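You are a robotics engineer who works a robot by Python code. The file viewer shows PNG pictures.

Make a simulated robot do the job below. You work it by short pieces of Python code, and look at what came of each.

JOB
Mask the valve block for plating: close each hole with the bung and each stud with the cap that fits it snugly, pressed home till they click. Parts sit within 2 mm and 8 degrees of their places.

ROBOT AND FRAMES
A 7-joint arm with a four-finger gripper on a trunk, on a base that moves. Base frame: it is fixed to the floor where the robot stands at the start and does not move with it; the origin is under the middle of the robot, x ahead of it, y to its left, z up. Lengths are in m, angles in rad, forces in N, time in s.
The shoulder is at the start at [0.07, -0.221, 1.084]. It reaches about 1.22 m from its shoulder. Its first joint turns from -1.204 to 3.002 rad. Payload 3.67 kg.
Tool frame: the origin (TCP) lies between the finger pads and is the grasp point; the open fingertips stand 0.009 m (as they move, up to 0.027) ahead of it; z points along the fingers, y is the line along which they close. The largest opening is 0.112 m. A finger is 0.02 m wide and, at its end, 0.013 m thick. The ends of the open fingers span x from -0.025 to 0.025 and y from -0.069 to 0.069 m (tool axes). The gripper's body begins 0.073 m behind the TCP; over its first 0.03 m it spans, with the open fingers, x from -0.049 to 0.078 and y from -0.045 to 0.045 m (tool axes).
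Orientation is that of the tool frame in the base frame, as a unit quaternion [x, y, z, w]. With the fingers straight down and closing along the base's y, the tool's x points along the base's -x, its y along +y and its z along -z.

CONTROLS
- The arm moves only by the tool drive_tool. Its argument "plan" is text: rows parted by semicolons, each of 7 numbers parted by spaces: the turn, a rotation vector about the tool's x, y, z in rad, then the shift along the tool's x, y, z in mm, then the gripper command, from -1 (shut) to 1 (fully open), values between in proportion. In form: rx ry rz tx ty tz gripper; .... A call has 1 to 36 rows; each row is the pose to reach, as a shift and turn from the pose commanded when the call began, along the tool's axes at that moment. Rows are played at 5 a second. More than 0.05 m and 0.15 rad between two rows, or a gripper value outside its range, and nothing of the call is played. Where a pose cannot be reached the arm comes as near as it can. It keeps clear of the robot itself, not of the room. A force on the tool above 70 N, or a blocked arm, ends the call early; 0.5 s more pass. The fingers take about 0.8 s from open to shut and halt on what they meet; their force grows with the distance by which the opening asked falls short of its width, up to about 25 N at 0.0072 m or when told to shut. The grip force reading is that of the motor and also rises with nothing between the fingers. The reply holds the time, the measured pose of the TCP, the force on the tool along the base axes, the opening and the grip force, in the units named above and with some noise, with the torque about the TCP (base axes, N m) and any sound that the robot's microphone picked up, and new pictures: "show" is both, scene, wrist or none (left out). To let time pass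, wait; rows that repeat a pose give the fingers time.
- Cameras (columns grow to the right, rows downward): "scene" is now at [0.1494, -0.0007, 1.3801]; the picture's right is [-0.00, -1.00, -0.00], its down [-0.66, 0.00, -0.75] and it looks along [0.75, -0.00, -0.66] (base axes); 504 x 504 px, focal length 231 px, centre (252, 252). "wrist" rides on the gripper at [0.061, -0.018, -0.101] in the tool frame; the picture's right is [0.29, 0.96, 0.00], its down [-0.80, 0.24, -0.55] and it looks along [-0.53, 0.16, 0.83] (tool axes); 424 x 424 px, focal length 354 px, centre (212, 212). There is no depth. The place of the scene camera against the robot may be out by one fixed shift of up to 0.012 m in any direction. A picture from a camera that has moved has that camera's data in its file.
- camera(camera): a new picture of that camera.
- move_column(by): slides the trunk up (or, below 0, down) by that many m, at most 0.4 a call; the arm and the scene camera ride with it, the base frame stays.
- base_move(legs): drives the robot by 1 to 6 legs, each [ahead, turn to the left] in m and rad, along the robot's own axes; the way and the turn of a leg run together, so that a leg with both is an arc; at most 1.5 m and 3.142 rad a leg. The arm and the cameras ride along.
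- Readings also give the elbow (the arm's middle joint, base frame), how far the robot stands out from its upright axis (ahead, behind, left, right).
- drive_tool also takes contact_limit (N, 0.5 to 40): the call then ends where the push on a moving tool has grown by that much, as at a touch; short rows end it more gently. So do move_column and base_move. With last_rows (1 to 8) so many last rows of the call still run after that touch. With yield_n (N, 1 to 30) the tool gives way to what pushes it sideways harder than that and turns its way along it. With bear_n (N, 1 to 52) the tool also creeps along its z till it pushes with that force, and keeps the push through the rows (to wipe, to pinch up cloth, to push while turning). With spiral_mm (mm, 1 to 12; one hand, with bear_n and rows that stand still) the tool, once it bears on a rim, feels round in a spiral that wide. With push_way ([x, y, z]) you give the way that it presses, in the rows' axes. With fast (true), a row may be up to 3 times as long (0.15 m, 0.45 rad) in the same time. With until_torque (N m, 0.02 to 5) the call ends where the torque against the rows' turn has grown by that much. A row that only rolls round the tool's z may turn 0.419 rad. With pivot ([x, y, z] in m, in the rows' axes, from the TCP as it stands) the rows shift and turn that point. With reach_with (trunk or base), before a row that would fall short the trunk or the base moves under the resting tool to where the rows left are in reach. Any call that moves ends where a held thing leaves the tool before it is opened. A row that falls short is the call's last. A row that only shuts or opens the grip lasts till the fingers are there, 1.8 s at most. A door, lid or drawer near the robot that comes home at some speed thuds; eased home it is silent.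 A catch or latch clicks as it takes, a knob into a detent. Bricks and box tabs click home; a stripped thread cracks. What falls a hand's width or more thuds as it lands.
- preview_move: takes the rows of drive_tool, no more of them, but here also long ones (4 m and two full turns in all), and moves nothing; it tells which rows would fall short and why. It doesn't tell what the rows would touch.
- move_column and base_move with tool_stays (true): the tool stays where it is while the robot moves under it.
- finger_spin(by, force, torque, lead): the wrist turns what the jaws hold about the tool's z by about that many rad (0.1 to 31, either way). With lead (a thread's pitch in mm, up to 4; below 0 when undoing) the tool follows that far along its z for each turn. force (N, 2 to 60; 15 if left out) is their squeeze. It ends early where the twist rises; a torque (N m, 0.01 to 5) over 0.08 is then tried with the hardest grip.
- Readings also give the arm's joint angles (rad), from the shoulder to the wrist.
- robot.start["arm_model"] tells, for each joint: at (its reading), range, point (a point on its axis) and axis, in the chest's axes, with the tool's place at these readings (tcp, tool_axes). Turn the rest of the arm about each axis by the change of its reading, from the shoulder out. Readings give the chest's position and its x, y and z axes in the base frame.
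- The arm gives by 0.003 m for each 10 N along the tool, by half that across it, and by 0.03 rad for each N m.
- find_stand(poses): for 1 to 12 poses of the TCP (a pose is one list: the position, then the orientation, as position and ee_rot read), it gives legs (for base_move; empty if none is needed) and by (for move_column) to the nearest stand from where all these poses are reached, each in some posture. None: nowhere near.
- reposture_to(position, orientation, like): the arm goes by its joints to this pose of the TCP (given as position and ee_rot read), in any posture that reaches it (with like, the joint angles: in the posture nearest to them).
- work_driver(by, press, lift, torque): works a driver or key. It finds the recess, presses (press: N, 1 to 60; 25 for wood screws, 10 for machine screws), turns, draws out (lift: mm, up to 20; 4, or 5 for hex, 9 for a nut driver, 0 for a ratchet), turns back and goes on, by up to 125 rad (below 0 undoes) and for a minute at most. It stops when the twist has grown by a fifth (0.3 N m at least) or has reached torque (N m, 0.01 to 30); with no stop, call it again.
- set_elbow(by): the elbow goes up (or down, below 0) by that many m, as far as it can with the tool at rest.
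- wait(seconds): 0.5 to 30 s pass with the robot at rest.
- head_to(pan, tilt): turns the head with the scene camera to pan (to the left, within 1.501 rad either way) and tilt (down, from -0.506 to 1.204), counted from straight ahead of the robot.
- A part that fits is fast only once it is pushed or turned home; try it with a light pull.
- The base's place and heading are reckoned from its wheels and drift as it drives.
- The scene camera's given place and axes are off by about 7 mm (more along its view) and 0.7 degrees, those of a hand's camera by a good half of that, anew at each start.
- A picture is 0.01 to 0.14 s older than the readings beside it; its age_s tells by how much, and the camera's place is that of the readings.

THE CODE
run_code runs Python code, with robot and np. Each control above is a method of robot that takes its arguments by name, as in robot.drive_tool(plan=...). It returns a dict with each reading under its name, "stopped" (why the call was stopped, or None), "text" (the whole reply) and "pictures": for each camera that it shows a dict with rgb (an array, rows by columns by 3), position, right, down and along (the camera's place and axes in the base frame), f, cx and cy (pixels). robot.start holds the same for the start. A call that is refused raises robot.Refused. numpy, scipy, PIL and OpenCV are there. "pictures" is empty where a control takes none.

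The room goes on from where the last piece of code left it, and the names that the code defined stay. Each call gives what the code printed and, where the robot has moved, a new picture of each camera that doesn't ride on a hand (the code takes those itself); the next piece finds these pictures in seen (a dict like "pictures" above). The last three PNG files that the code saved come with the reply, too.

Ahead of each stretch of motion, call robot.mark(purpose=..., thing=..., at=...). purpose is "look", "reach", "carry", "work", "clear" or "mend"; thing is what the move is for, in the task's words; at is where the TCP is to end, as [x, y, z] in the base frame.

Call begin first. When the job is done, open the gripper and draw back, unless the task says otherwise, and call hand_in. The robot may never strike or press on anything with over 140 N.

Request:
begin()

```text
The code runs in /workdir/runs/start0.
time: 0.0
position: [0.6197, -0.2888, 1.1144]
ee_rot: [0.0, 1.0, 0.0, 0.001]
wrist_force: [-0.5, -0.3, 0.7]
torque: [0.02, -0.04, -0.01]
width: 0.112
grasp_force: 0.1
joint angles: [2.948, 0.195, 0.007, 1.986, -0.236, -0.97, 0.101]
elbow: [0.2029, -0.3226, 1.577]
trunk travel left (down, up): [-0.532, 0.308]
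robot x, y, heading: [-0.0003, 0.0019, -0.0]
stands out: [0.676, 0.28, 0.3, 0.392]
chest position: [0.0005, -0.0011, 1.0843]
chest axes: [[1.0, 0.0, -0.0001], [0.0, 1.0, 0.0004], [0.0001, -0.0004, 1.0]]
head pan, tilt: [-0.002, 0.723]
at 0 s; pictures: scene
```

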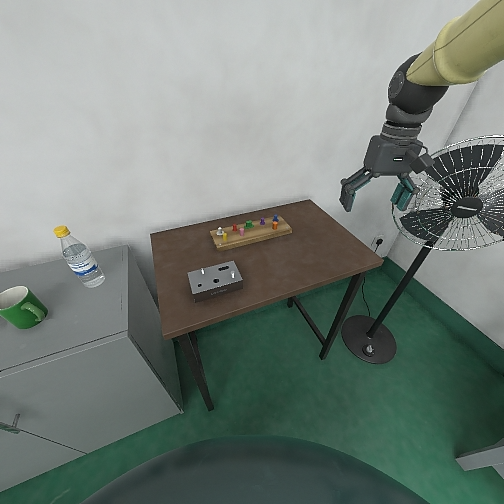

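```python
from PIL import Image
import cv2
print(robot.start.keys())
print(robot.start['arm_model'])
p=robot.start['pictures']['scene']
print({k:v for k,v in p.items() if k!='rgb'})
def crop(p,x0,y0,x1,y1,s,name):
    im=Image.fromarray(p['rgb'] if isinstance(p,dict) else p).crop((x0,y0,x1,y1)).resize((int((x1-x0)*s),int((y1-y0)*s)),Image.BICUBIC); im.save(name)
ims=[robot.camera(camera='scene') for i in range(8)]
print(ims[0].keys())
avg=np.mean([i['pictures']['scene']['rgb'] for i in ims],0).astype(np.uint8)
crop(avg,170,200,310,320,7,'a.png')
w=robot.camera(camera='wrist')['pictures']['wrist']
print({k:v for k,v in w.items() if k!='rgb'})
crop(w,0,0,424,424,2,'w.png')
```

```text
dict_keys(['stopped', 'text', 'time', 'position', 'ee_rot', 'wrist_force', 'torque', 'width', 'grasp_force', 'joint angles', 'elbow', 'trunk travel left (down, up)', 'robot x, y, heading', 'stands out', 'chest position', 'chest axes', 'head pan, tilt', 'pictures', 'arm_model'])
{'at': [2.94804, 0.1953, 0.00733, 1.98653, -0.23475, -0.97058, 0.10158], 'range': [[-1.15192, 2.96706], [-0.40143, 2.56563], [-2.56563, 2.56563], [0.03491, 2.51327], [-2.86234, 2.86234], [-2.00713, 2.00713], [-3.00197, 3.00197]], 'point': [[0.0699, -0.1358, 0.0001], [0.0699, -0.2211, 0.0002], [0.0993, -0.2513, 0.1504], [0.2038, -0.3216, 0.4938], [0.3508, -0.315, 0.4367], [0.6191, -0.2873, 0.2528], [0.6192, -0.2873, 0.1978]], 'axis': [[0.0, -1.0, 0.0004], [0.9814, -0.0001, -0.1922], [0.1885, -0.1938, 0.9628], [0.0301, 0.981, 0.1916], [0.8219, 0.0848, -0.5633], [0.103, -0.9947, 0.0006], [0.0018, -0.0005, -1.0]], 'slides': [False, False, False, False, False, False, False], 'tcp': [0.6195, -0.2874, 0.0313], 'tool_axes': [[-1.0, -0.0016, -0.0018], [-0.0016, 1.0, -0.0005], [0.0018, -0.0005, -1.0]]}
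{'position': array([ 1.4940e-01, -7.0000e-04,  1.3801e+00]), 'right': array([-2.3e-03, -1.0e+00, -4.0e-04]), 'down': array([-0.6608,  0.0018, -0.7506]), 'along': array([ 0.7505, -0.0015, -0.6608]), 'f': 230.6, 'cx': 252.0, 'cy': 252.0, 'age_s': 0.078}
dict_keys(['stopped', 'text', 'taken', 'pictures'])
{'position': array([ 0.5585, -0.3075,  1.2148]), 'right': array([-2.889e-01,  9.573e-01,  4.000e-04]), 'down': array([0.796 , 0.24  , 0.5558]), 'along': array([ 0.532 ,  0.1609, -0.8313]), 'f': 354.5, 'cx': 212.0, 'cy': 212.0, 'age_s': 0.095}
at 0 s; pictures: a.png, w.png
```

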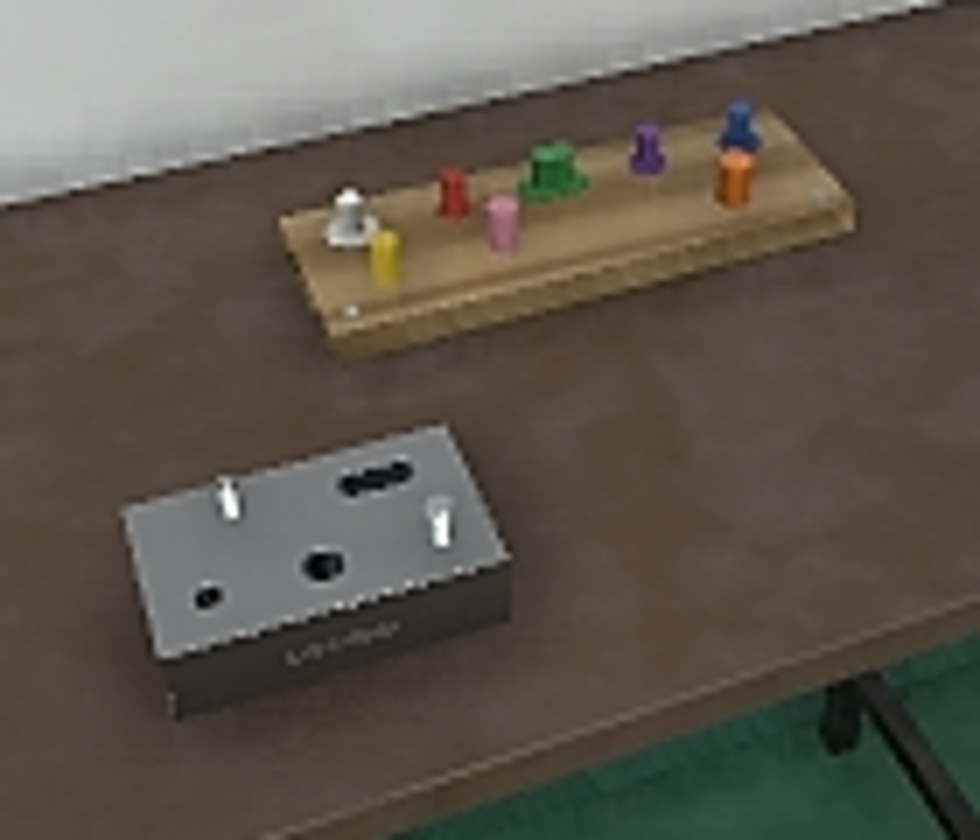

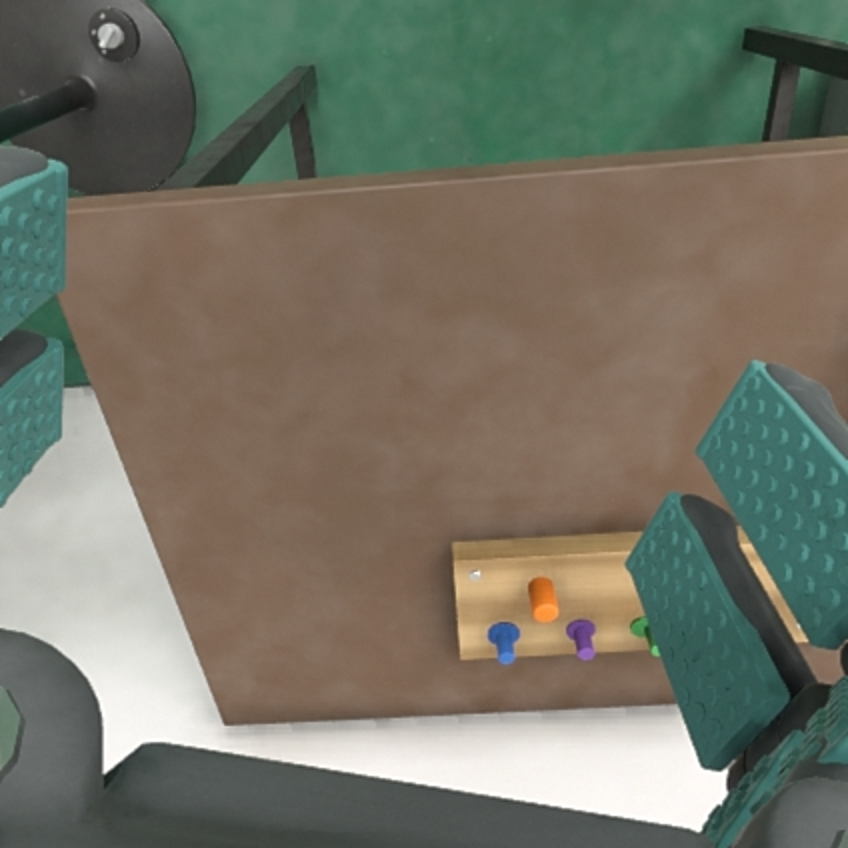

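```python
from scipy.spatial.transform import Rotation as Rot
def ray(p,u,v):
    d=np.array(p['along'])+np.array(p['right'])*(u-p['cx'])/p['f']+np.array(p['down'])*(v-p['cy'])/p['f']
    return np.array(p['position']),d/np.linalg.norm(d)
def tri(rs):
    A=np.zeros((3,3));b=np.zeros(3)
    for o,d in rs:
        M=np.eye(3)-np.outer(d,d);A+=M;b+=M@o
    x=np.linalg.solve(A,b)
    return x,[np.linalg.norm(np.cross(x-o,d)) for o,d in rs]
def onz(p,u,v,z):
    o,d=ray(p,u,v);return o+d*(z-o[2])/d[2]
def proj(p,X):
    d=np.array(X)-p['position'];z=d@p['along']
    return np.stack([p['cx']+p['f']*(d@p['right'])/z,p['cy']+p['f']*(d@p['down'])/z],-1)
np.set_printoptions(precision=4,suppress=True)
S0=dict(p);S0['rgb']=avg;W0=w
sc=lambda x,y:(170+x/7,200+y/7)
for n,a,b in [('rack FR',sc(853,200),(452/2,560/2)),('rack BR',sc(773,110),(460/2,659/2)),('screw',sc(820,195),(475/2,575/2)),('orange top',sc(736,160),(546/2,612/2)),('blue top',sc(741,105),(507/2,658/2)),('table BR',(310,199.5),(224/2,724/2))]:
    print(n,tri([ray(S0,*a),ray(W0,*b)]))
for z in [0.72,0.75]:
  print(z,[onz(S0,*a,z) for a in [(151,234),(310,199.5),(383,261),(163,335)]])
```

```text
rack FR (array([ 0.9342, -0.1702,  0.8149]), [np.float64(0.003413062726943746), np.float64(0.0034130627269435)])
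rack BR (array([ 1.0374, -0.1304,  0.8169]), [np.float64(0.0009410262439237258), np.float64(0.0009410262439236254)])
screw (array([ 0.9399, -0.15  ,  0.817 ]), [np.float64(0.0011939120854589469), np.float64(0.0011939120854589779)])
orange top (array([ 0.9332, -0.0971,  0.8468]), [np.float64(0.0011450951817210378), np.float64(0.0011450951817213245)])
blue top (array([ 0.9954, -0.1052,  0.8446]), [np.float64(0.0014163994326477063), np.float64(0.0014163994326475673)])
table BR (array([ 1.2584, -0.313 ,  0.7761]), [np.float64(0.000384202993731554), np.float64(0.00038420299373127277)])
0.72 [array([1.0299, 0.4777, 0.72  ]), array([ 1.3623, -0.3421,  0.72  ]), array([ 0.8411, -0.5453,  0.72  ]), array([0.5136, 0.2724, 0.72  ])]
0.75 [array([0.9899, 0.456 , 0.75  ]), array([ 1.3072, -0.3266,  0.75  ]), array([ 0.8097, -0.5205,  0.75  ]), array([0.497, 0.26 , 0.75 ])]
at 0 s; pictures: none, as the robot has not moved
```

```python
print('block bottom',onz(S0,*sc(175,718),0.79),onz(S0,*sc(511,620),0.79))
for z in [0.83,0.84,0.85]:
  print(z,[onz(S0,*sc(*a),z) for a in [(124,512),(443,426),(511,560),(161,658)]])
for n,a in dict(h1=(208,597),h2=(323,565),slot=(376,477),s1=(232,515),s2=(441,541)).items(): print(n,onz(S0,*sc(*a),0.845))
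for n,a in dict(white=(352,235),red=(453,208),green=(553,185),purple=(647,164),blue=(739,143),yellow=(386,277),pink=(503,243),orange=(734,198)).items(): print(n,onz(S0,*sc(*a),0.816))
print(robot.start['text'])
```

```text
block bottom [0.5828 0.1752 0.79  ] [0.6381 0.0279 0.79  ]
0.83 [array([0.6701, 0.2085, 0.83  ]), array([0.728 , 0.0629, 0.83  ]), array([0.6398, 0.0269, 0.83  ]), array([0.5845, 0.175 , 0.83  ])]
0.84 [array([0.6607, 0.2047, 0.84  ]), array([0.7175, 0.0617, 0.84  ]), array([0.6309, 0.0264, 0.84  ]), array([0.5766, 0.1718, 0.84  ])]
0.85 [array([0.6512, 0.2009, 0.85  ]), array([0.7069, 0.0606, 0.85  ]), array([0.622 , 0.0259, 0.85  ]), array([0.5687, 0.1686, 0.85  ])]
h1 [0.6056 0.1562 0.845 ]
h2 [0.6237 0.1087 0.845 ]
slot [0.6779 0.0903 0.845 ]
s1 [0.6539 0.1534 0.845 ]
s2 [0.6378 0.0577 0.845 ]
white [0.904  0.1269 0.816 ]
red [0.9305 0.0696 0.816 ]
green [0.954  0.0103 0.816 ]
purple [ 0.9762 -0.0473  0.816 ]
blue [ 0.9992 -0.1058  0.816 ]
yellow [0.8645 0.1038 0.816 ]
pink [0.896  0.0388 0.816 ]
orange [ 0.9402 -0.0981  0.816 ]
time: 0.0
position: [0.6197, -0.2888, 1.1144]
ee_rot: [0.0, 1.0, 0.0, 0.001]
wrist_force: [-0.5, -0.3, 0.7]
torque: [0.02, -0.04, -0.01]
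width: 0.112
grasp_force: 0.1
joint angles: [2.948, 0.195, 0.007, 1.986, -0.236, -0.97, 0.101]
elbow: [0.2029, -0.3226, 1.577]
trunk travel left (down, up): [-0.532, 0.308]
robot x, y, heading: [-0.0003, 0.0019, -0.0]
stands out: [0.676, 0.28, 0.3, 0.392]
chest position: [0.0005, -0.0011, 1.0843]
chest axes: [[1.0, 0.0, -0.0001], [0.0, 1.0, 0.0004], [0.0001, -0.0004, 1.0]]
head pan, tilt: [-0.002, 0.723]
at 0 s; pictures: none, as the robot has not moved
```

```python
from scipy.spatial.transform import Slerp
from scipy.optimize import least_squares
from scipy import ndimage as ndi
R0=Rot.from_quat([0,1,0,0])
def RZ(deg): return Rot.from_euler('z',deg,degrees=True)*R0
cmd=dict(p=np.array(robot.start['position'],float),R=Rot.from_quat(robot.start['ee_rot']),g=1.0)
last=robot.start
def G(w): return float(np.clip(w/0.112*2-1,-1,1))
def rows_of(poses):
    out=[]
    for P,R,g in poses:
        rv=(cmd['R'].inv()*R).as_rotvec(); t=cmd['R'].inv().apply(np.array(P)-cmd['p'])*1000
        out.append(' '.join('%.5f'%x for x in rv)+' '+' '.join('%.3f'%x for x in t)+' %.4f'%g)
    return '; '.join(out)
def path(pts,R=None,g=None,step=0.04,rstep=0.12,blend=0.03,rwin=(0,1),gwin=(0,1),nmin=2):
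    R=cmd['R'] if R is None else R; g=cmd['g'] if g is None else g
    P=[cmd['p']]+[np.array(q,float) for q in pts]
    D=[P[0]]
    for i in range(1,len(P)-1):
        a,b,c=P[i-1],P[i],P[i+1]; la,lc=np.linalg.norm(b-a),np.linalg.norm(c-b)
        s=b+(a-b)/la*min(blend,la/2); e=b+(c-b)/lc*min(blend*2,lc/2)
        for t in np.linspace(0,1,20): D.append((1-t)**2*s+2*t*(1-t)*b+t*t*e)
    D.append(P[-1]); D=np.array(D)
    L=np.r_[0,np.cumsum(np.linalg.norm(np.diff(D,axis=0),axis=1)+1e-12)]
    rv=(cmd['R'].inv()*R).as_rotvec()
    n=int(max(nmin,np.ceil(L[-1]/step*1.34),np.ceil(np.linalg.norm(rv)/rstep*1.34/(rwin[1]-rwin[0]))))
    tt=np.linspace(0,1,1001); v=np.minimum(1,np.minimum(tt,1-tt)/0.25); s=np.cumsum(v); s=(s-s[0])/(s[-1]-s[0])
    out=[]
    for k in range(1,n+1):
        u=np.interp(k/n,tt,s)
        q=np.array([np.interp(u*L[-1],L,D[:,j]) for j in range(3)])
        ur=np.clip((u-rwin[0])/(rwin[1]-rwin[0]),0,1); ug=np.clip((u-gwin[0])/(gwin[1]-gwin[0]),0,1)
        out.append((q,cmd['R']*Rot.from_rotvec(rv*ur),cmd['g']+(g-cmd['g'])*ug))
    return out
def brief(r):
    print('t',r['time'],'pos',r['position'],'rot',np.degrees((Rot.from_quat(r['ee_rot'])*R0.inv()).as_euler('xyz')).round(2),'F',r['wrist_force'],'T',r['torque'],'w',r['width'],'gf',r['grasp_force'],'stop',r['stopped'],{k:r[k] for k in r if 'sound' in k or 'hear' in k})
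def play(poses,**kw):
    global last
    r=robot.drive_tool(plan=rows_of(poses),**kw); last=r
    cmd.update(p=np.array(poses[-1][0],float),R=poses[-1][1],g=poses[-1][2])
    brief(r); return r
V={}
def snap(name,n=8,save=True):
    ps=[robot.camera(camera='wrist')['pictures']['wrist'] for i in range(n+1)][1:]
    q=dict(ps[-1]); q['F']=np.mean([x['rgb'] for x in ps],0); q['rgb']=q['F'].round().astype(np.uint8)
    for k in ['position','right','down','along']: q[k]=np.mean([x[k] for x in ps],0)
    q['sd']=np.std([x['position'] for x in ps],0)
    q['tcp']=np.array(last['position']); q['R']=Rot.from_quat(last['ee_rot']); q['w']=last['width']; q['cmd']=dict(cmd)
    V[name]=q
    if save: crop(q,0,0,424,424,2.4,name+'.png')
    return q
ps=path([[0.61,0.11,0.93]],RZ(15))
print(len(ps),robot.preview_move(plan=rows_of(ps))['text'])
for yaw in [22,112,-68]:
  print(yaw,robot.preview_move(plan=rows_of([([0.61,0.11,0.93],RZ(15),1)]+[(q,RZ(yaw),1) for q in [[0.904,0.127,0.835],[0.954,0.01,0.835],[1.0,-0.106,0.835],[0.68,0.09,0.85],[0.61,0.16,0.85]]]))['text'])
```

```text
15 every row is in reach
22 every row is in reach
112 every row is in reach
-68 every row is in reach
at 0 s; pictures: scene
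```

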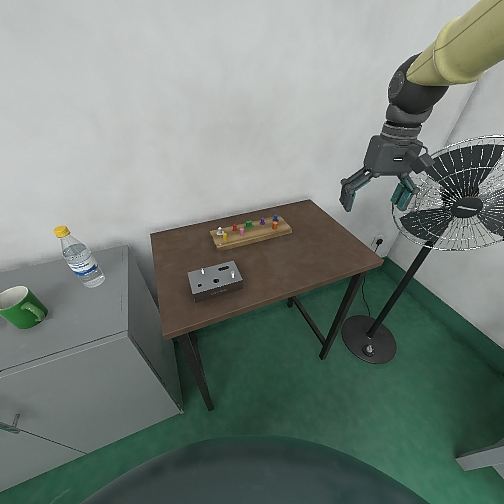

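```python
robot.mark(purpose='look',thing='valve block',at=[0.61,0.105,0.915])
r=play(path([[0.61,0.105,0.915]],RZ(15)))
print(r['text'])
q=snap('b1',12);print(q['position'],q['sd'])
```

```text
t 3.5 pos [0.6107, 0.1057, 0.9168] rot [-0.08  0.24 15.17] F [0.3, 0.0, 0.2] T [0.01, -0.01, -0.03] w 0.112 gf 0.0 stop None {}
time: 3.5
position: [0.6107, 0.1057, 0.9168]
ee_rot: [-0.132, 0.991, -0.001, -0.002]
wrist_force: [0.3, 0.0, 0.2]
torque: [0.01, -0.01, -0.03]
width: 0.112
grasp_force: 0.0
joint angles: [2.602, -0.23, 0.51, 1.92, -0.131, -0.651, 0.389]
elbow: [0.3571, -0.0841, 1.4983]
joints allow a turn about the tool's z of: [0.0, -4.189]
trunk travel left (down, up): [-0.532, 0.308]
robot x, y, heading: [-0.0003, 0.0019, -0.0]
stands out: [0.682, 0.28, 0.3, 0.302]
chest position: [0.0007, -0.001, 1.0846]
chest axes: [[1.0, 0.0, -0.0003], [0.0, 1.0, 0.0003], [0.0003, -0.0003, 1.0]]
head pan, tilt: [-0.002, 0.723]
[0.5566 0.0708 1.0161] [0. 0. 0.]
at 4 s; pictures: scene, b1.png
```

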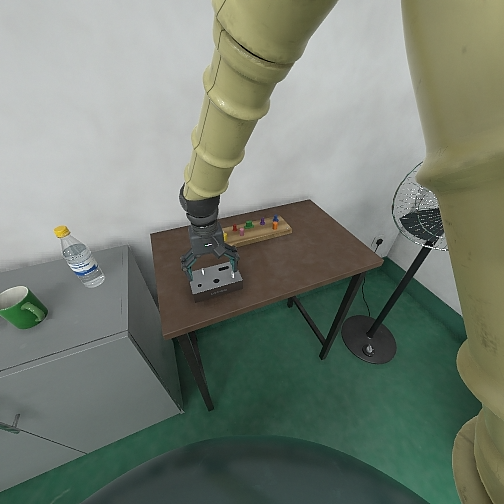

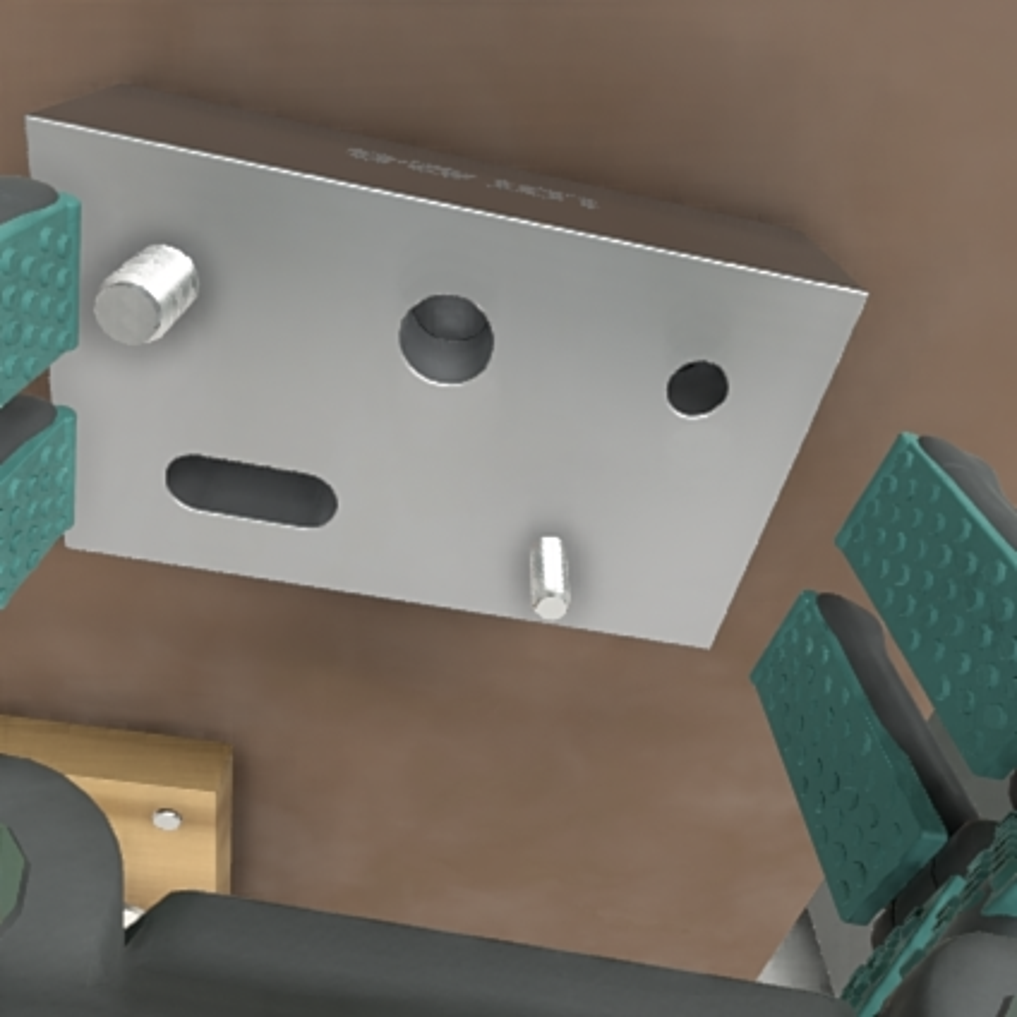

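```python
b1=V['b1']
wc=lambda x,y:(x/2.4,y/2.4)
for n,a,b in [('BL',sc(124,512),wc(710,648)),('BR',sc(443,426),wc(65,546)),('FR',sc(511,560),wc(26,116)),('FL',sc(161,658),wc(868,292)),('h1',sc(208,597),wc(697,389)),('h2',sc(323,565),wc(447,339)),('slot',sc(376,477),wc(251,491)),('screw',sc(351,311),wc(167,819))]:
    print(n,tri([ray(S0,*a),ray(b1,*b)]))
def rect(p,c,z,half,res,yaw=0):
    hx,hy=half
    a=np.arange(-hx,hx,res)+res/2;b=np.arange(-hy,hy,res)+res/2
    A,B=np.meshgrid(-a,-b,indexing='ij');cs,sn=np.cos(np.radians(yaw)),np.sin(np.radians(yaw))
    X=np.stack([c[0]+A*cs-B*sn,c[1]+A*sn+B*cs,np.full_like(A,z)],-1)
    uv=proj(p,X).astype(np.float32)-0.5
    return cv2.remap(p['rgb'],uv[...,0],uv[...,1],cv2.INTER_CUBIC)
C=[onz(b1,*wc(*a),0.835) for a in [(710,648),(65,546),(26,116),(868,292)]]
for i in range(4):
    d=C[(i+1)%4]-C[i];print(C[i],np.linalg.norm(d),np.degrees(np.arctan2(d[1],d[0])))
Image.fromarray(rect(b1,np.mean(C,0),0.835,(0.07,0.1),0.0002,21.5)).save('r.png')
crop(b1,30,90,230,230,5,'c1.png');crop(b1,200,130,320,270,7,'c2.png')
```

```text
BL (array([0.6668, 0.2075, 0.8351]), [np.float64(0.001263123927032645), np.float64(0.0012631239270327024)])
BR (array([0.6608, 0.054 , 0.9003]), [np.float64(0.004764451966543537), np.float64(0.0047644519665435495)])
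FR (array([0.6132, 0.0216, 0.866 ]), [np.float64(0.005459726432702921), np.float64(0.0054597264327028265)])
FL (array([0.5682, 0.1665, 0.8485]), [np.float64(0.0025846309264383124), np.float64(0.002584630926438263)])
h1 (array([0.6052, 0.1537, 0.8431]), [np.float64(0.0030851345592246854), np.float64(0.0030851345592246672)])
h2 (array([0.6211, 0.1023, 0.848 ]), [np.float64(0.005763662444758318), np.float64(0.005763662444758288)])
slot (array([0.6587, 0.081 , 0.8692]), [np.float64(0.006464498829346842), np.float64(0.006464498829346871)])
screw (array([0.7195, 0.0953, 0.9083]), [np.float64(0.005244921438522128), np.float64(0.0052449214385221965)])
[0.6681 0.2088 0.835 ] 0.17785090363019698 -69.81302401745435
[0.7295 0.0419 0.835 ] 0.10599869786442805 -160.10285732854214
[0.6298 0.0058 0.835 ] 0.17639706719643453 110.4032760061517
[0.5683 0.1712 0.835 ] 0.10666722309392615 20.68056284644689
at 4 s; pictures: r.png, c1.png, c2.png
```

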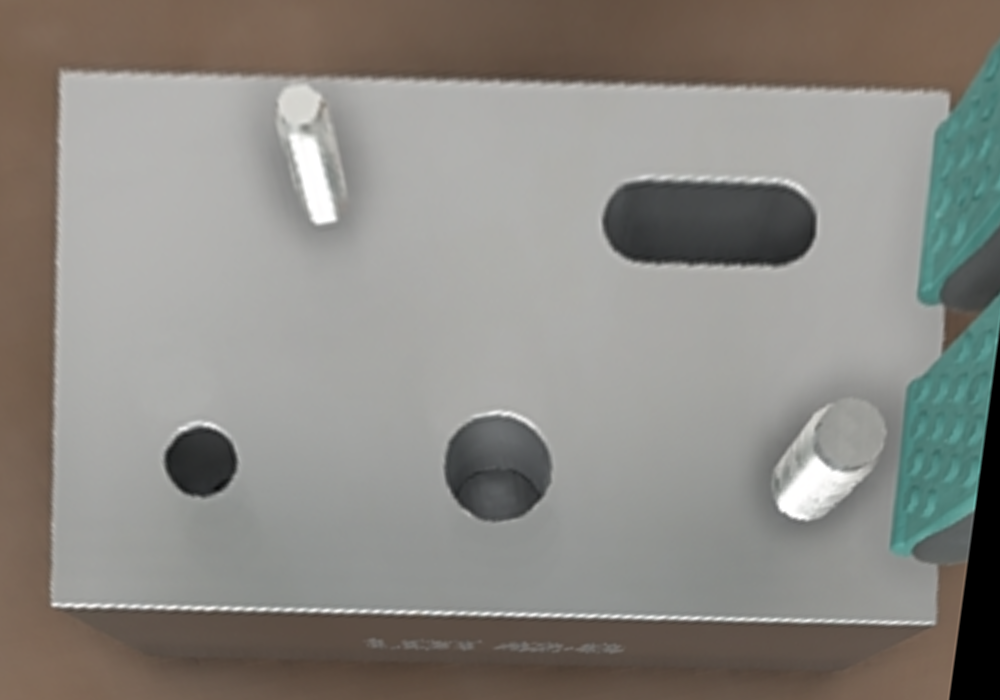

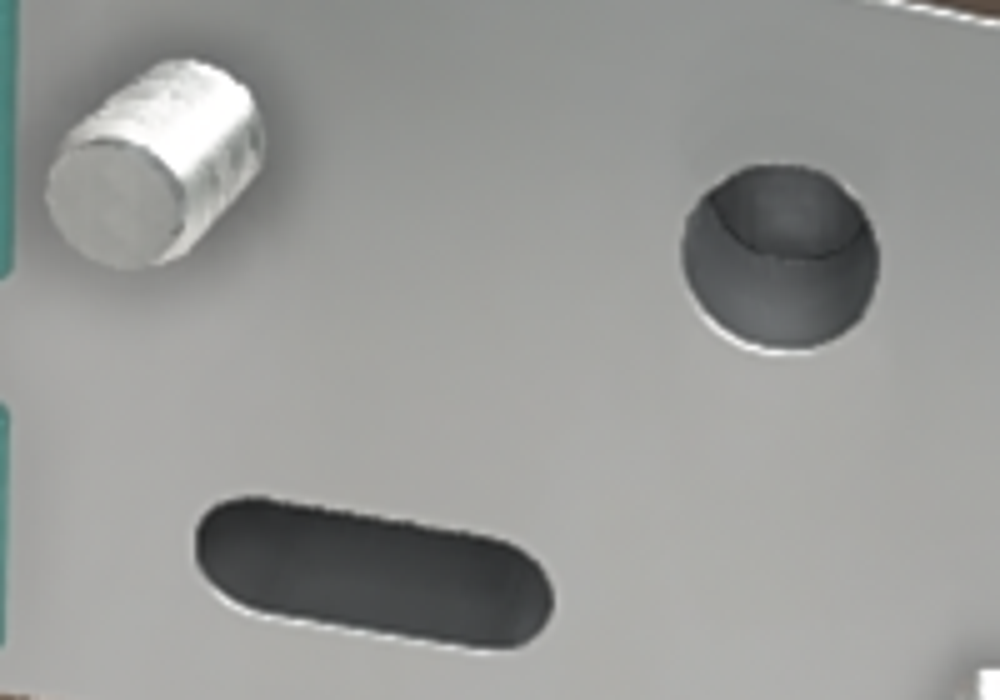

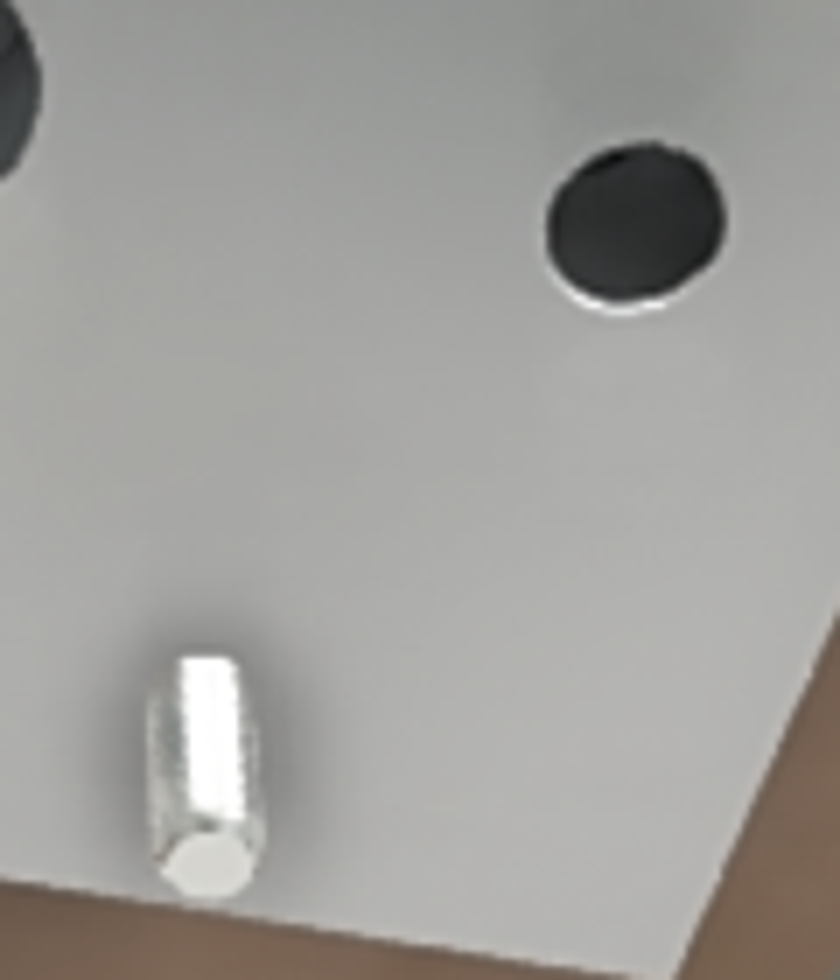

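```python
for z in [0.816,0.83,0.845]: print(z,onz(S0,*sc(351,311),z),onz(b1,*wc(167,819),z),onz(S0,*sc(820,195),z),onz(W0,475/2,575/2,z))
robot.mark(purpose='look',thing='valve block and rack of bungs and caps',at=[0.67,0.085,0.935])
r=play(path([[0.67,0.085,0.935]],RZ(15)))
q=snap('b2',12);print(q['position'],q['sd'])
```

```text
0.816 [0.8345 0.1204 0.816 ] [0.8527 0.1067 0.816 ] [ 0.9432 -0.15    0.816 ] [ 0.9393 -0.1504  0.816 ]
0.83 [0.8175 0.1174 0.83  ] [0.832  0.1042 0.83  ] [ 0.9235 -0.1463  0.83  ] [ 0.9259 -0.1559  0.83  ]
0.845 [0.7993 0.1142 0.845 ] [0.8098 0.1015 0.845 ] [ 0.9023 -0.1423  0.845 ] [ 0.9116 -0.1618  0.845 ]
t 4.6 pos [0.6705, 0.0857, 0.936] rot [ 0.16  0.33 15.29] F [-0.2, 0.2, -0.1] T [0.0, -0.05, 0.01] w 0.112 gf 0.1 stop None {}
[0.6173 0.0516 1.0353] [0. 0. 0.]
at 5 s; pictures: scene, b2.png
```

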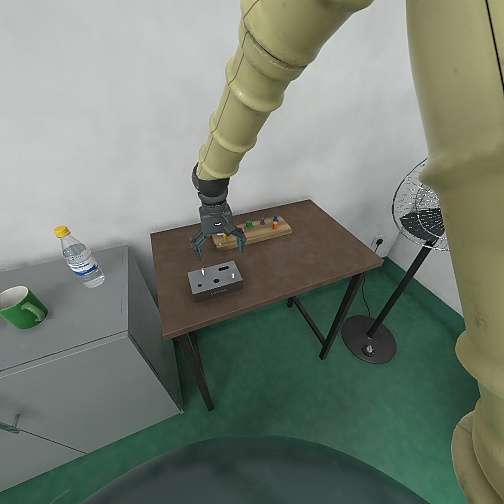

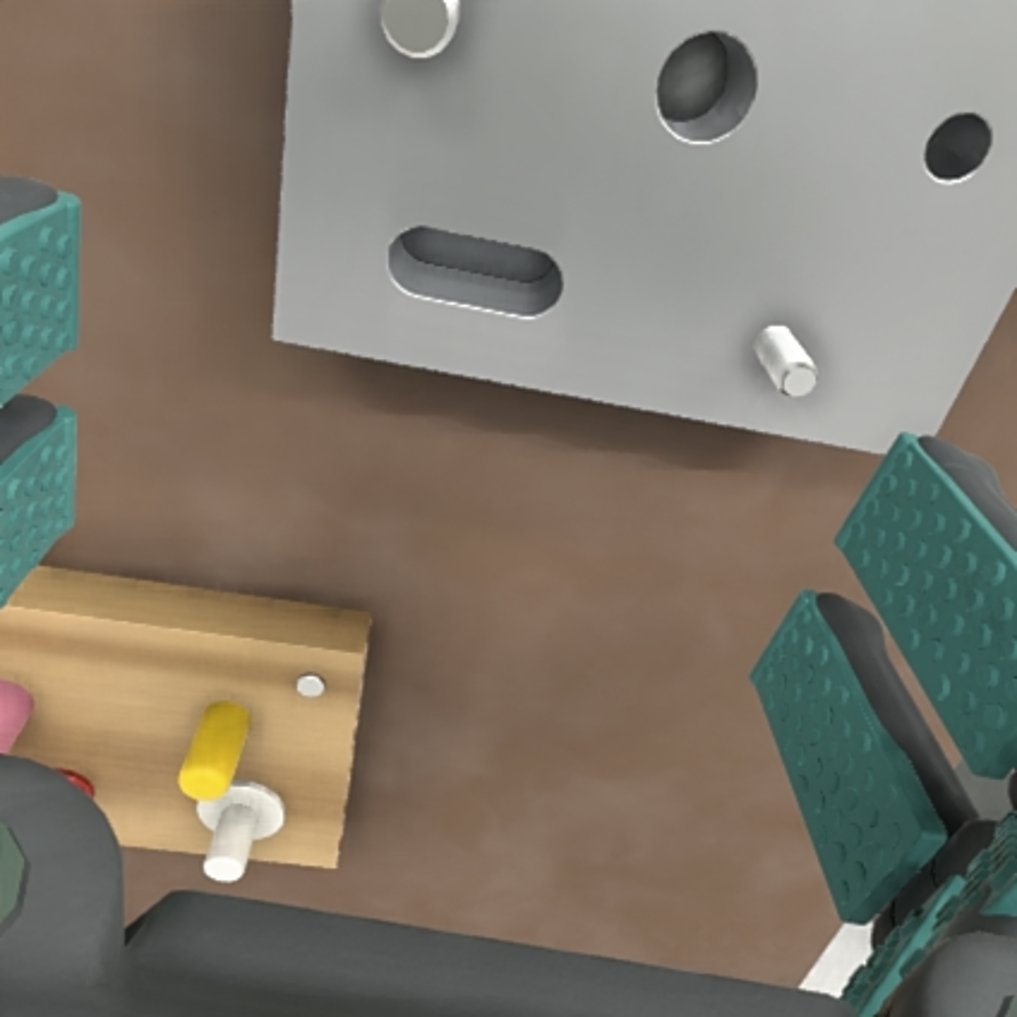

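```python
b2=V['b2']
for n,a,b in [('BR',wc(272,339),wc(65,546)),('h1',wc(958,148),wc(697,389)),('h2',wc(706,87),wc(447,339)),('slot',wc(475,272),wc(251,491)),('s1top',wc(799,381),wc(551,608)),('s2top',wc(415,17),wc(128,314)),('screw',wc(311,686),wc(167,819)),('rackFL',wc(365,654),wc(216,792)),('rackFLbot',wc(371,614),wc(231,744))]:
    print(n,tri([ray(b2,*a),ray(b1,*b)]))
```

```text
BR (array([0.7042, 0.046 , 0.8614]), [np.float64(0.00010648671576648838), np.float64(0.00010648671576645534)])
h1 (array([0.5988, 0.1414, 0.8623]), [np.float64(0.00011949771495941585), np.float64(0.0001194977149594119)])
h2 (array([0.6161, 0.0942, 0.8617]), [np.float64(0.0001706854358256385), np.float64(0.00017068543582566032)])
slot (array([0.6682, 0.0757, 0.8619]), [np.float64(0.00012283682453505658), np.float64(0.0001228368245350631)])
s1top (array([0.647 , 0.1376, 0.883 ]), [np.float64(0.00019877964512634127), np.float64(0.0001987796451263158)])
s2top (array([0.6328, 0.0443, 0.8809]), [np.float64(0.00019527445194567265), np.float64(0.00019527445194564012)])
screw (array([0.8162, 0.1024, 0.8407]), [np.float64(7.850486140092636e-05), np.float64(7.85048614008956e-05)])
rackFL (array([0.7949, 0.1108, 0.8408]), [np.float64(2.3794904769487812e-05), np.float64(2.3794904769561053e-05)])
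rackFLbot (array([0.7967, 0.1107, 0.8201]), [np.float64(2.4079193683353997e-05), np.float64(2.407919368336067e-05)])
at 5 s; pictures: none, as the robot has not moved
```

```python
ex=np.array([np.cos(np.radians(20.4)),np.sin(np.radians(20.4)),0]);ey=np.array([-ex[1],ex[0],0])
pp=dict(white=onz(b2,*wc(241,811),0.843),yellow=onz(b2,*wc(226,718),0.84),blue=onz(W0,504/2,634/2,0.843),purple=onz(W0,581/2,630/2,0.843),orange=onz(W0,541/2,588/2,0.84))
pp['green']=(pp['white']+pp['blue'])/2;pp['red']=(pp['white']+pp['green'])/2;pp['pink']=onz(b2,*wc(8,700),0.84)
for k,v in pp.items():print(k,v)
Rc=np.array([b2['right'],b2['down'],b2['along']]).T; Rtc=b2['R'].inv().as_matrix()@Rc; ptc=b2['R'].inv().apply(b2['position']-b2['tcp']);print(Rtc,ptc)
def virt(P,R):
    M=R.as_matrix()@Rtc
    return dict(position=np.array(P)+R.apply(ptc),right=M[:,0],down=M[:,1],along=M[:,2],f=354.5,cx=212,cy=212)
for P,y in [([0.85,0.03,0.95],15),([0.88,0.02,0.96],15),([0.86,0.03,0.97],20),([0.83,0.06,0.93],20),([0.9,0.0,0.92],20)]:
    print(P,y,{k:(proj(virt(P,RZ(y)),v)*2.4).round().tolist() for k,v in pp.items()})
```

```text
white [0.8832 0.1067 0.843 ]
yellow [0.8451 0.0851 0.84  ]
blue [ 0.9685 -0.1179  0.843 ]
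purple [ 0.9467 -0.0618  0.843 ]
orange [ 0.915  -0.1078  0.84  ]
green [ 0.9258 -0.0056  0.843 ]
red [0.9045 0.0506 0.843 ]
pink [0.8744 0.0224 0.84  ]
[[ 0.288  -0.7966 -0.5316]
 [ 0.9576  0.2409  0.1577]
 [ 0.0025 -0.5545  0.8322]] [ 0.0609 -0.0186 -0.099 ]
[0.85, 0.03, 0.95] 15 {'white': [678.0, 494.0], 'yellow': [701.0, 348.0], 'blue': [-216.0, 345.0], 'purple': [26.0, 384.0], 'orange': [-132.0, 180.0], 'green': [255.0, 424.0], 'red': [472.0, 460.0], 'pink': [437.0, 318.0]}
[0.88, 0.02, 0.96] 15 {'white': [765.0, 415.0], 'yellow': [797.0, 259.0], 'blue': [-131.0, 255.0], 'purple': [112.0, 297.0], 'orange': [-37.0, 78.0], 'green': [342.0, 340.0], 'red': [559.0, 379.0], 'pink': [532.0, 227.0]}
[0.86, 0.03, 0.97] 20 {'white': [668.0, 448.0], 'yellow': [702.0, 307.0], 'blue': [-188.0, 227.0], 'purple': [51.0, 287.0], 'orange': [-83.0, 68.0], 'green': [272.0, 346.0], 'red': [477.0, 398.0], 'pink': [458.0, 256.0]}
[0.83, 0.06, 0.93] 20 {'white': [532.0, 541.0], 'yellow': [557.0, 389.0], 'blue': [-481.0, 303.0], 'purple': [-194.0, 369.0], 'orange': [-388.0, 125.0], 'green': [69.0, 432.0], 'red': [310.0, 489.0], 'pink': [271.0, 334.0]}
[0.9, 0.0, 0.92] 20 {'white': [900.0, 498.0], 'yellow': [970.0, 326.0], 'blue': [-152.0, 225.0], 'purple': [150.0, 302.0], 'orange': [-10.0, 16.0], 'green': [423.0, 375.0], 'red': [672.0, 439.0], 'pink': [669.0, 262.0]}
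at 5 s; pictures: none, as the robot has not moved
```

```python
robot.mark(purpose='look',thing='bungs and caps',at=[0.86,0.02,0.935])
r=play(path([[0.86,0.02,0.935]],RZ(16)))
q=snap('r1',12);print(q['position'],q['sd'])
```

```text
t 6.5 pos [0.8587, 0.021, 0.9377] rot [-0.13 -0.1  16.21] F [0.3, -0.9, 1.0] T [-0.01, 0.01, 0.04] w 0.112 gf 0.0 stop None {}
[ 0.8055 -0.0146  1.0363] [0. 0. 0.]
at 6 s; pictures: scene, r1.png
```

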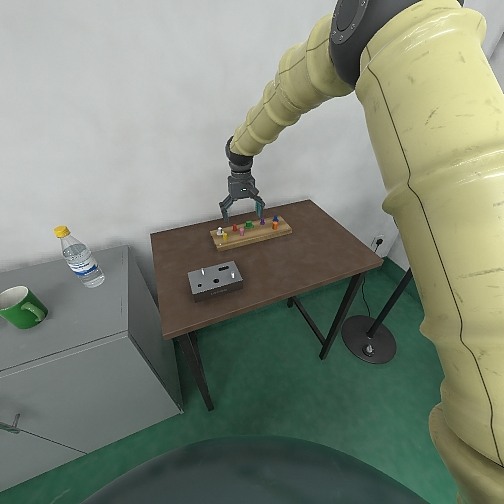

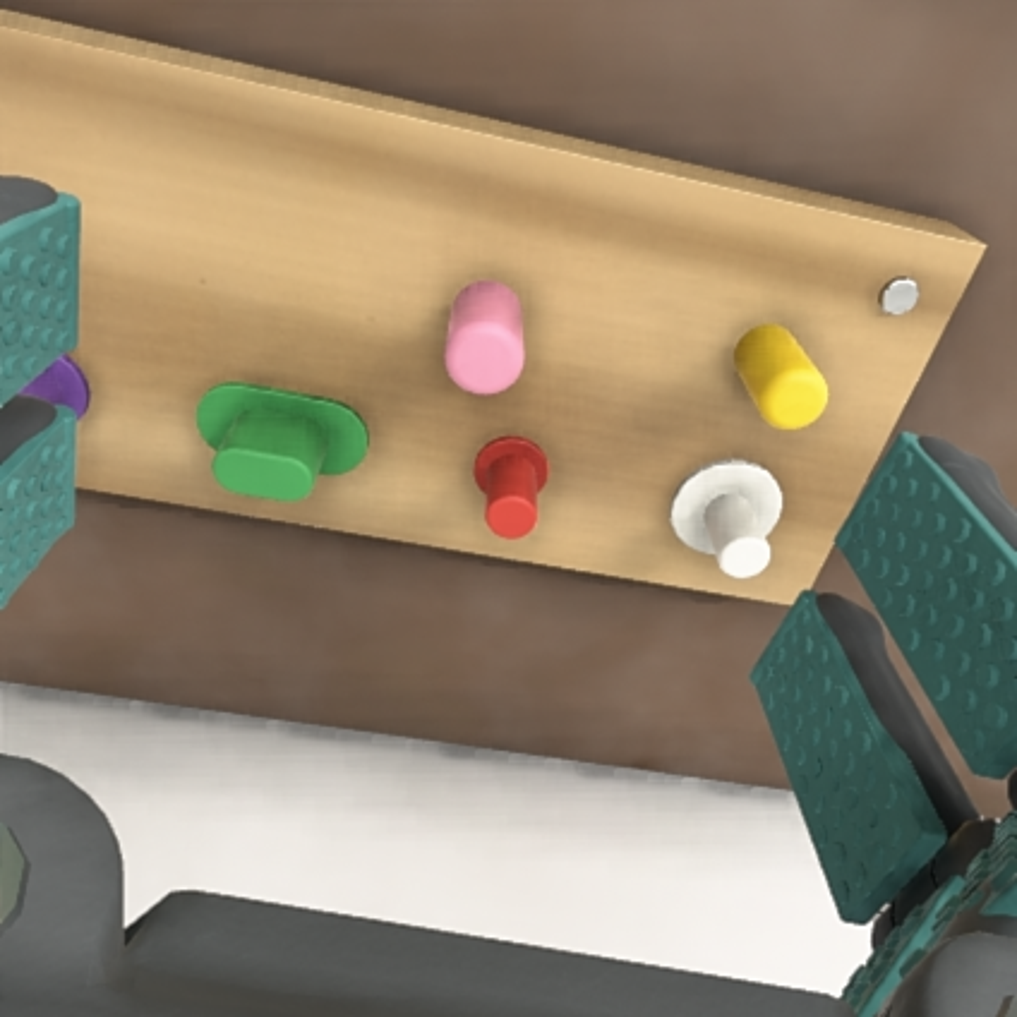

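```python
r1=V['r1']
for P,y in [([0.90,-0.065,0.93],18)]:
    print(P,y,{k:(proj(virt(P,RZ(y)),v)*2.4).round().tolist() for k,v in pp.items()})
robot.mark(purpose='look',thing='bungs and caps',at=[0.90,-0.065,0.93])
r=play(path([[0.90,-0.065,0.93]],RZ(18)))
r2=snap('r2',12);print(r2['position'])
a=rect(r1,[0.88,0.04],0.842,(0.06,0.1),0.0002,20.4);b=rect(r2,[0.925,-0.07],0.842,(0.06,0.1),0.0002,20.4)
Image.fromarray(np.vstack([a,b])).save('r.png')
```

```text
[0.9, -0.065, 0.93] 18 {'white': [1054.0, 581.0], 'yellow': [1125.0, 437.0], 'blue': [169.0, 390.0], 'purple': [416.0, 442.0], 'orange': [312.0, 226.0], 'green': [643.0, 492.0], 'red': [856.0, 538.0], 'pink': [865.0, 395.0]}
t 7.7 pos [0.8972, -0.0635, 0.9292] rot [ 0.23 -0.04 18.06] F [0.0, 0.9, 0.4] T [-0.02, 0.01, -0.03] w 0.112 gf 0.0 stop None {}
[ 0.8457 -0.1008  1.0307]
at 8 s; pictures: scene, r2.png, r.png
```

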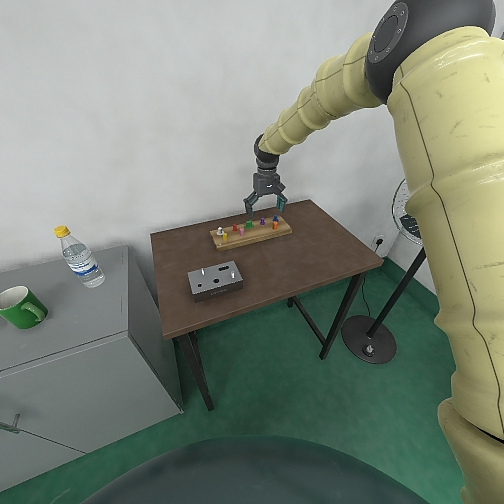

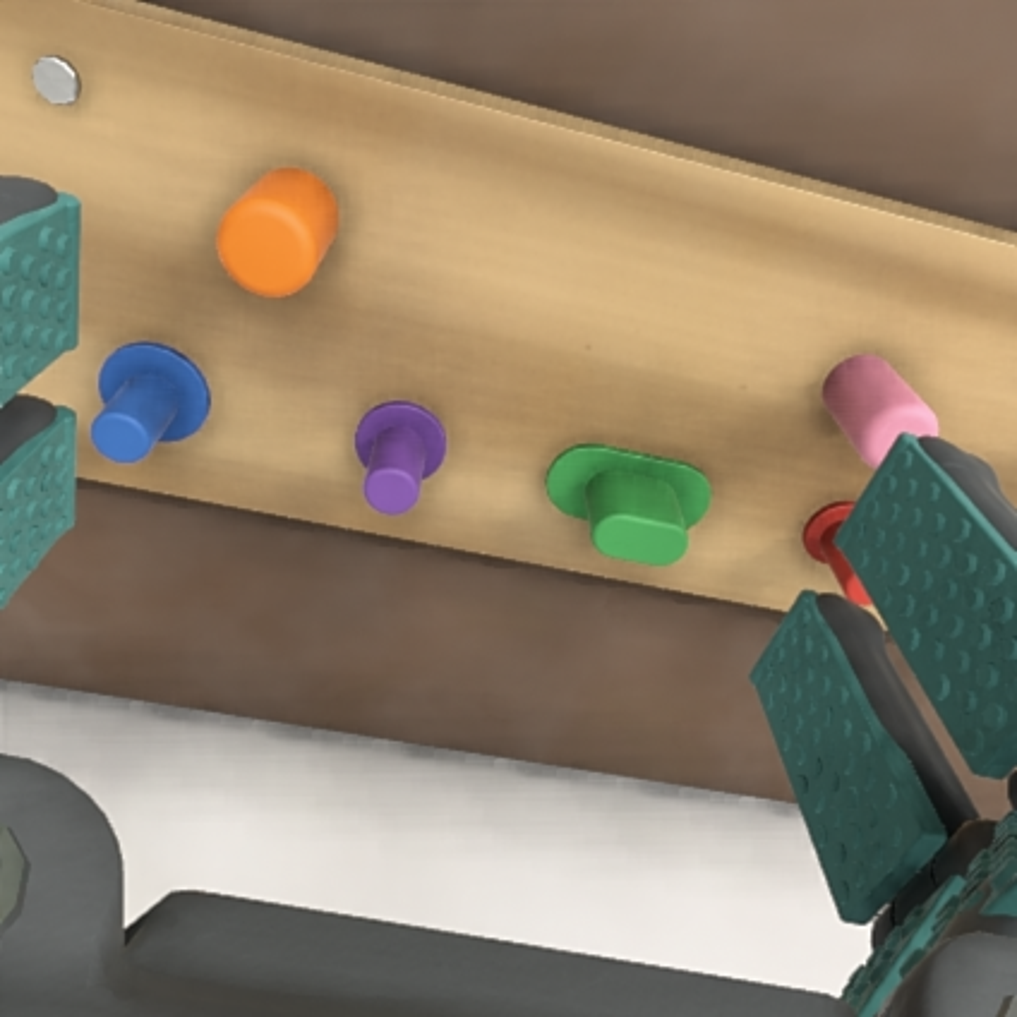

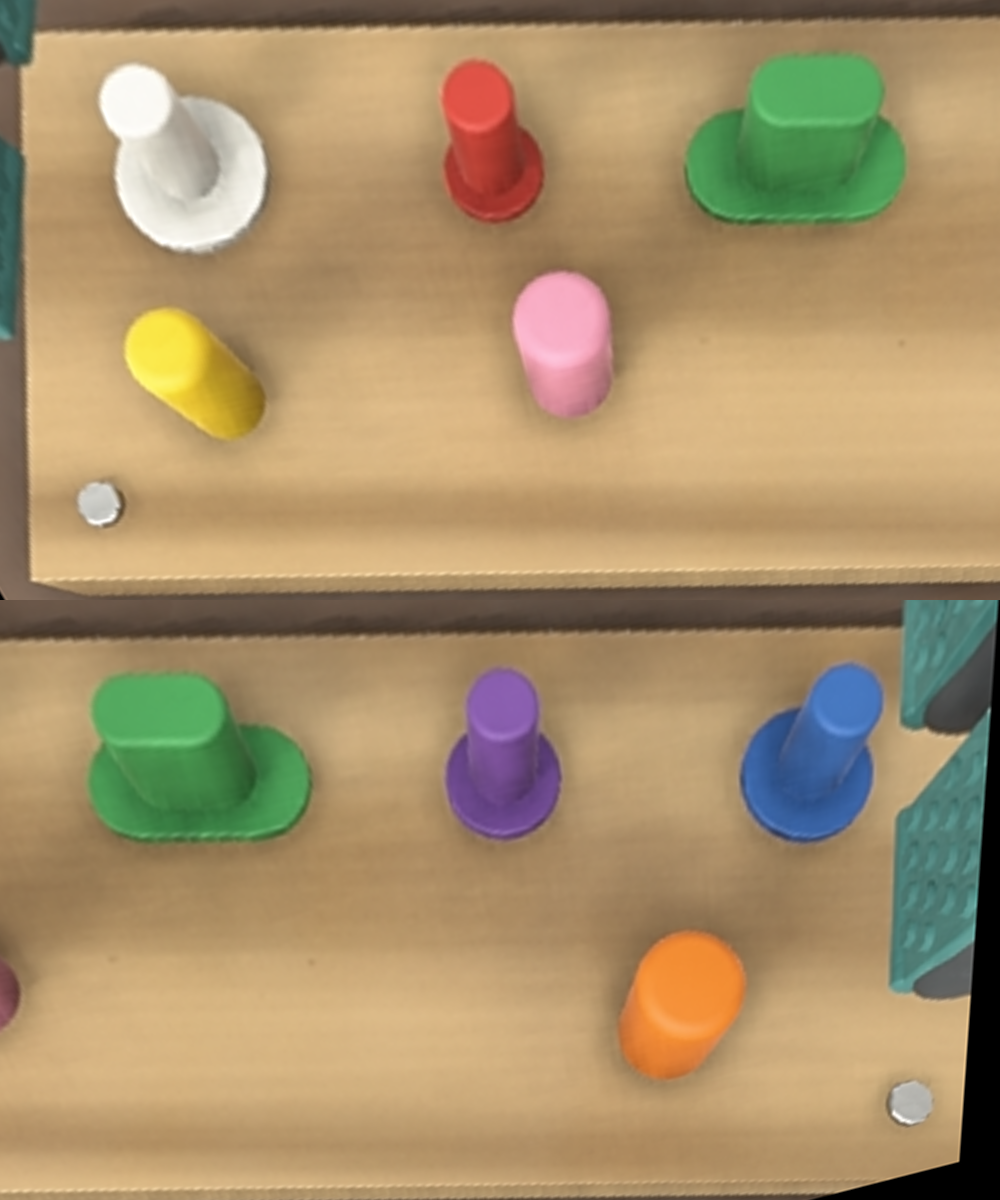

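```python
def gcrop(p,x0,y0,x1,y1,s,name=None,grid=10,pts=None,curves=None,gamma=1):
    rgb=p['rgb'] if isinstance(p,dict) else p
    if gamma!=1: rgb=(255*(rgb/255.)**gamma).astype(np.uint8)
    im=np.array(Image.fromarray(rgb).crop((x0,y0,x1,y1)).resize((int((x1-x0)*s),int((y1-y0)*s)),Image.BICUBIC))
    if grid:
        for x in range((x0//grid+1)*grid,x1,grid):
            cv2.line(im,(int((x-x0)*s),0),(int((x-x0)*s),8),(255,255,0),1);cv2.putText(im,str(x),(int((x-x0)*s)-12,20),0,0.4,(255,255,0),1)
        for y in range((y0//grid+1)*grid,y1,grid):
            cv2.line(im,(0,int((y-y0)*s)),(8,int((y-y0)*s)),(255,255,0),1);cv2.putText(im,str(y),(10,int((y-y0)*s)+4),0,0.4,(255,255,0),1)
    for c in (curves or []):
        cv2.polylines(im,[((np.array(c)-[x0,y0])*s*16-8).astype(np.int32)],False,(0,255,255),1,cv2.LINE_AA,4)
    for q in (pts if pts is not None else []):
        cv2.circle(im,(int((q[0]-x0)*s),int((q[1]-y0)*s)),2,(255,0,255),-1)
    if name: Image.fromarray(im).save(name)
    return im
gcrop(b1,300,170,424,424,5,'c1.png');gcrop(b2,0,60,60,270,6,'c2.png')
sp=[robot.camera(camera='scene')['pictures']['scene'] for i in range(8)]
gcrop(np.mean([s['rgb'] for s in sp],0).astype(np.uint8),230,140,310,240,9,'a.png')
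```

```text
at 8 s; pictures: c1.png, c2.png, a.png
```

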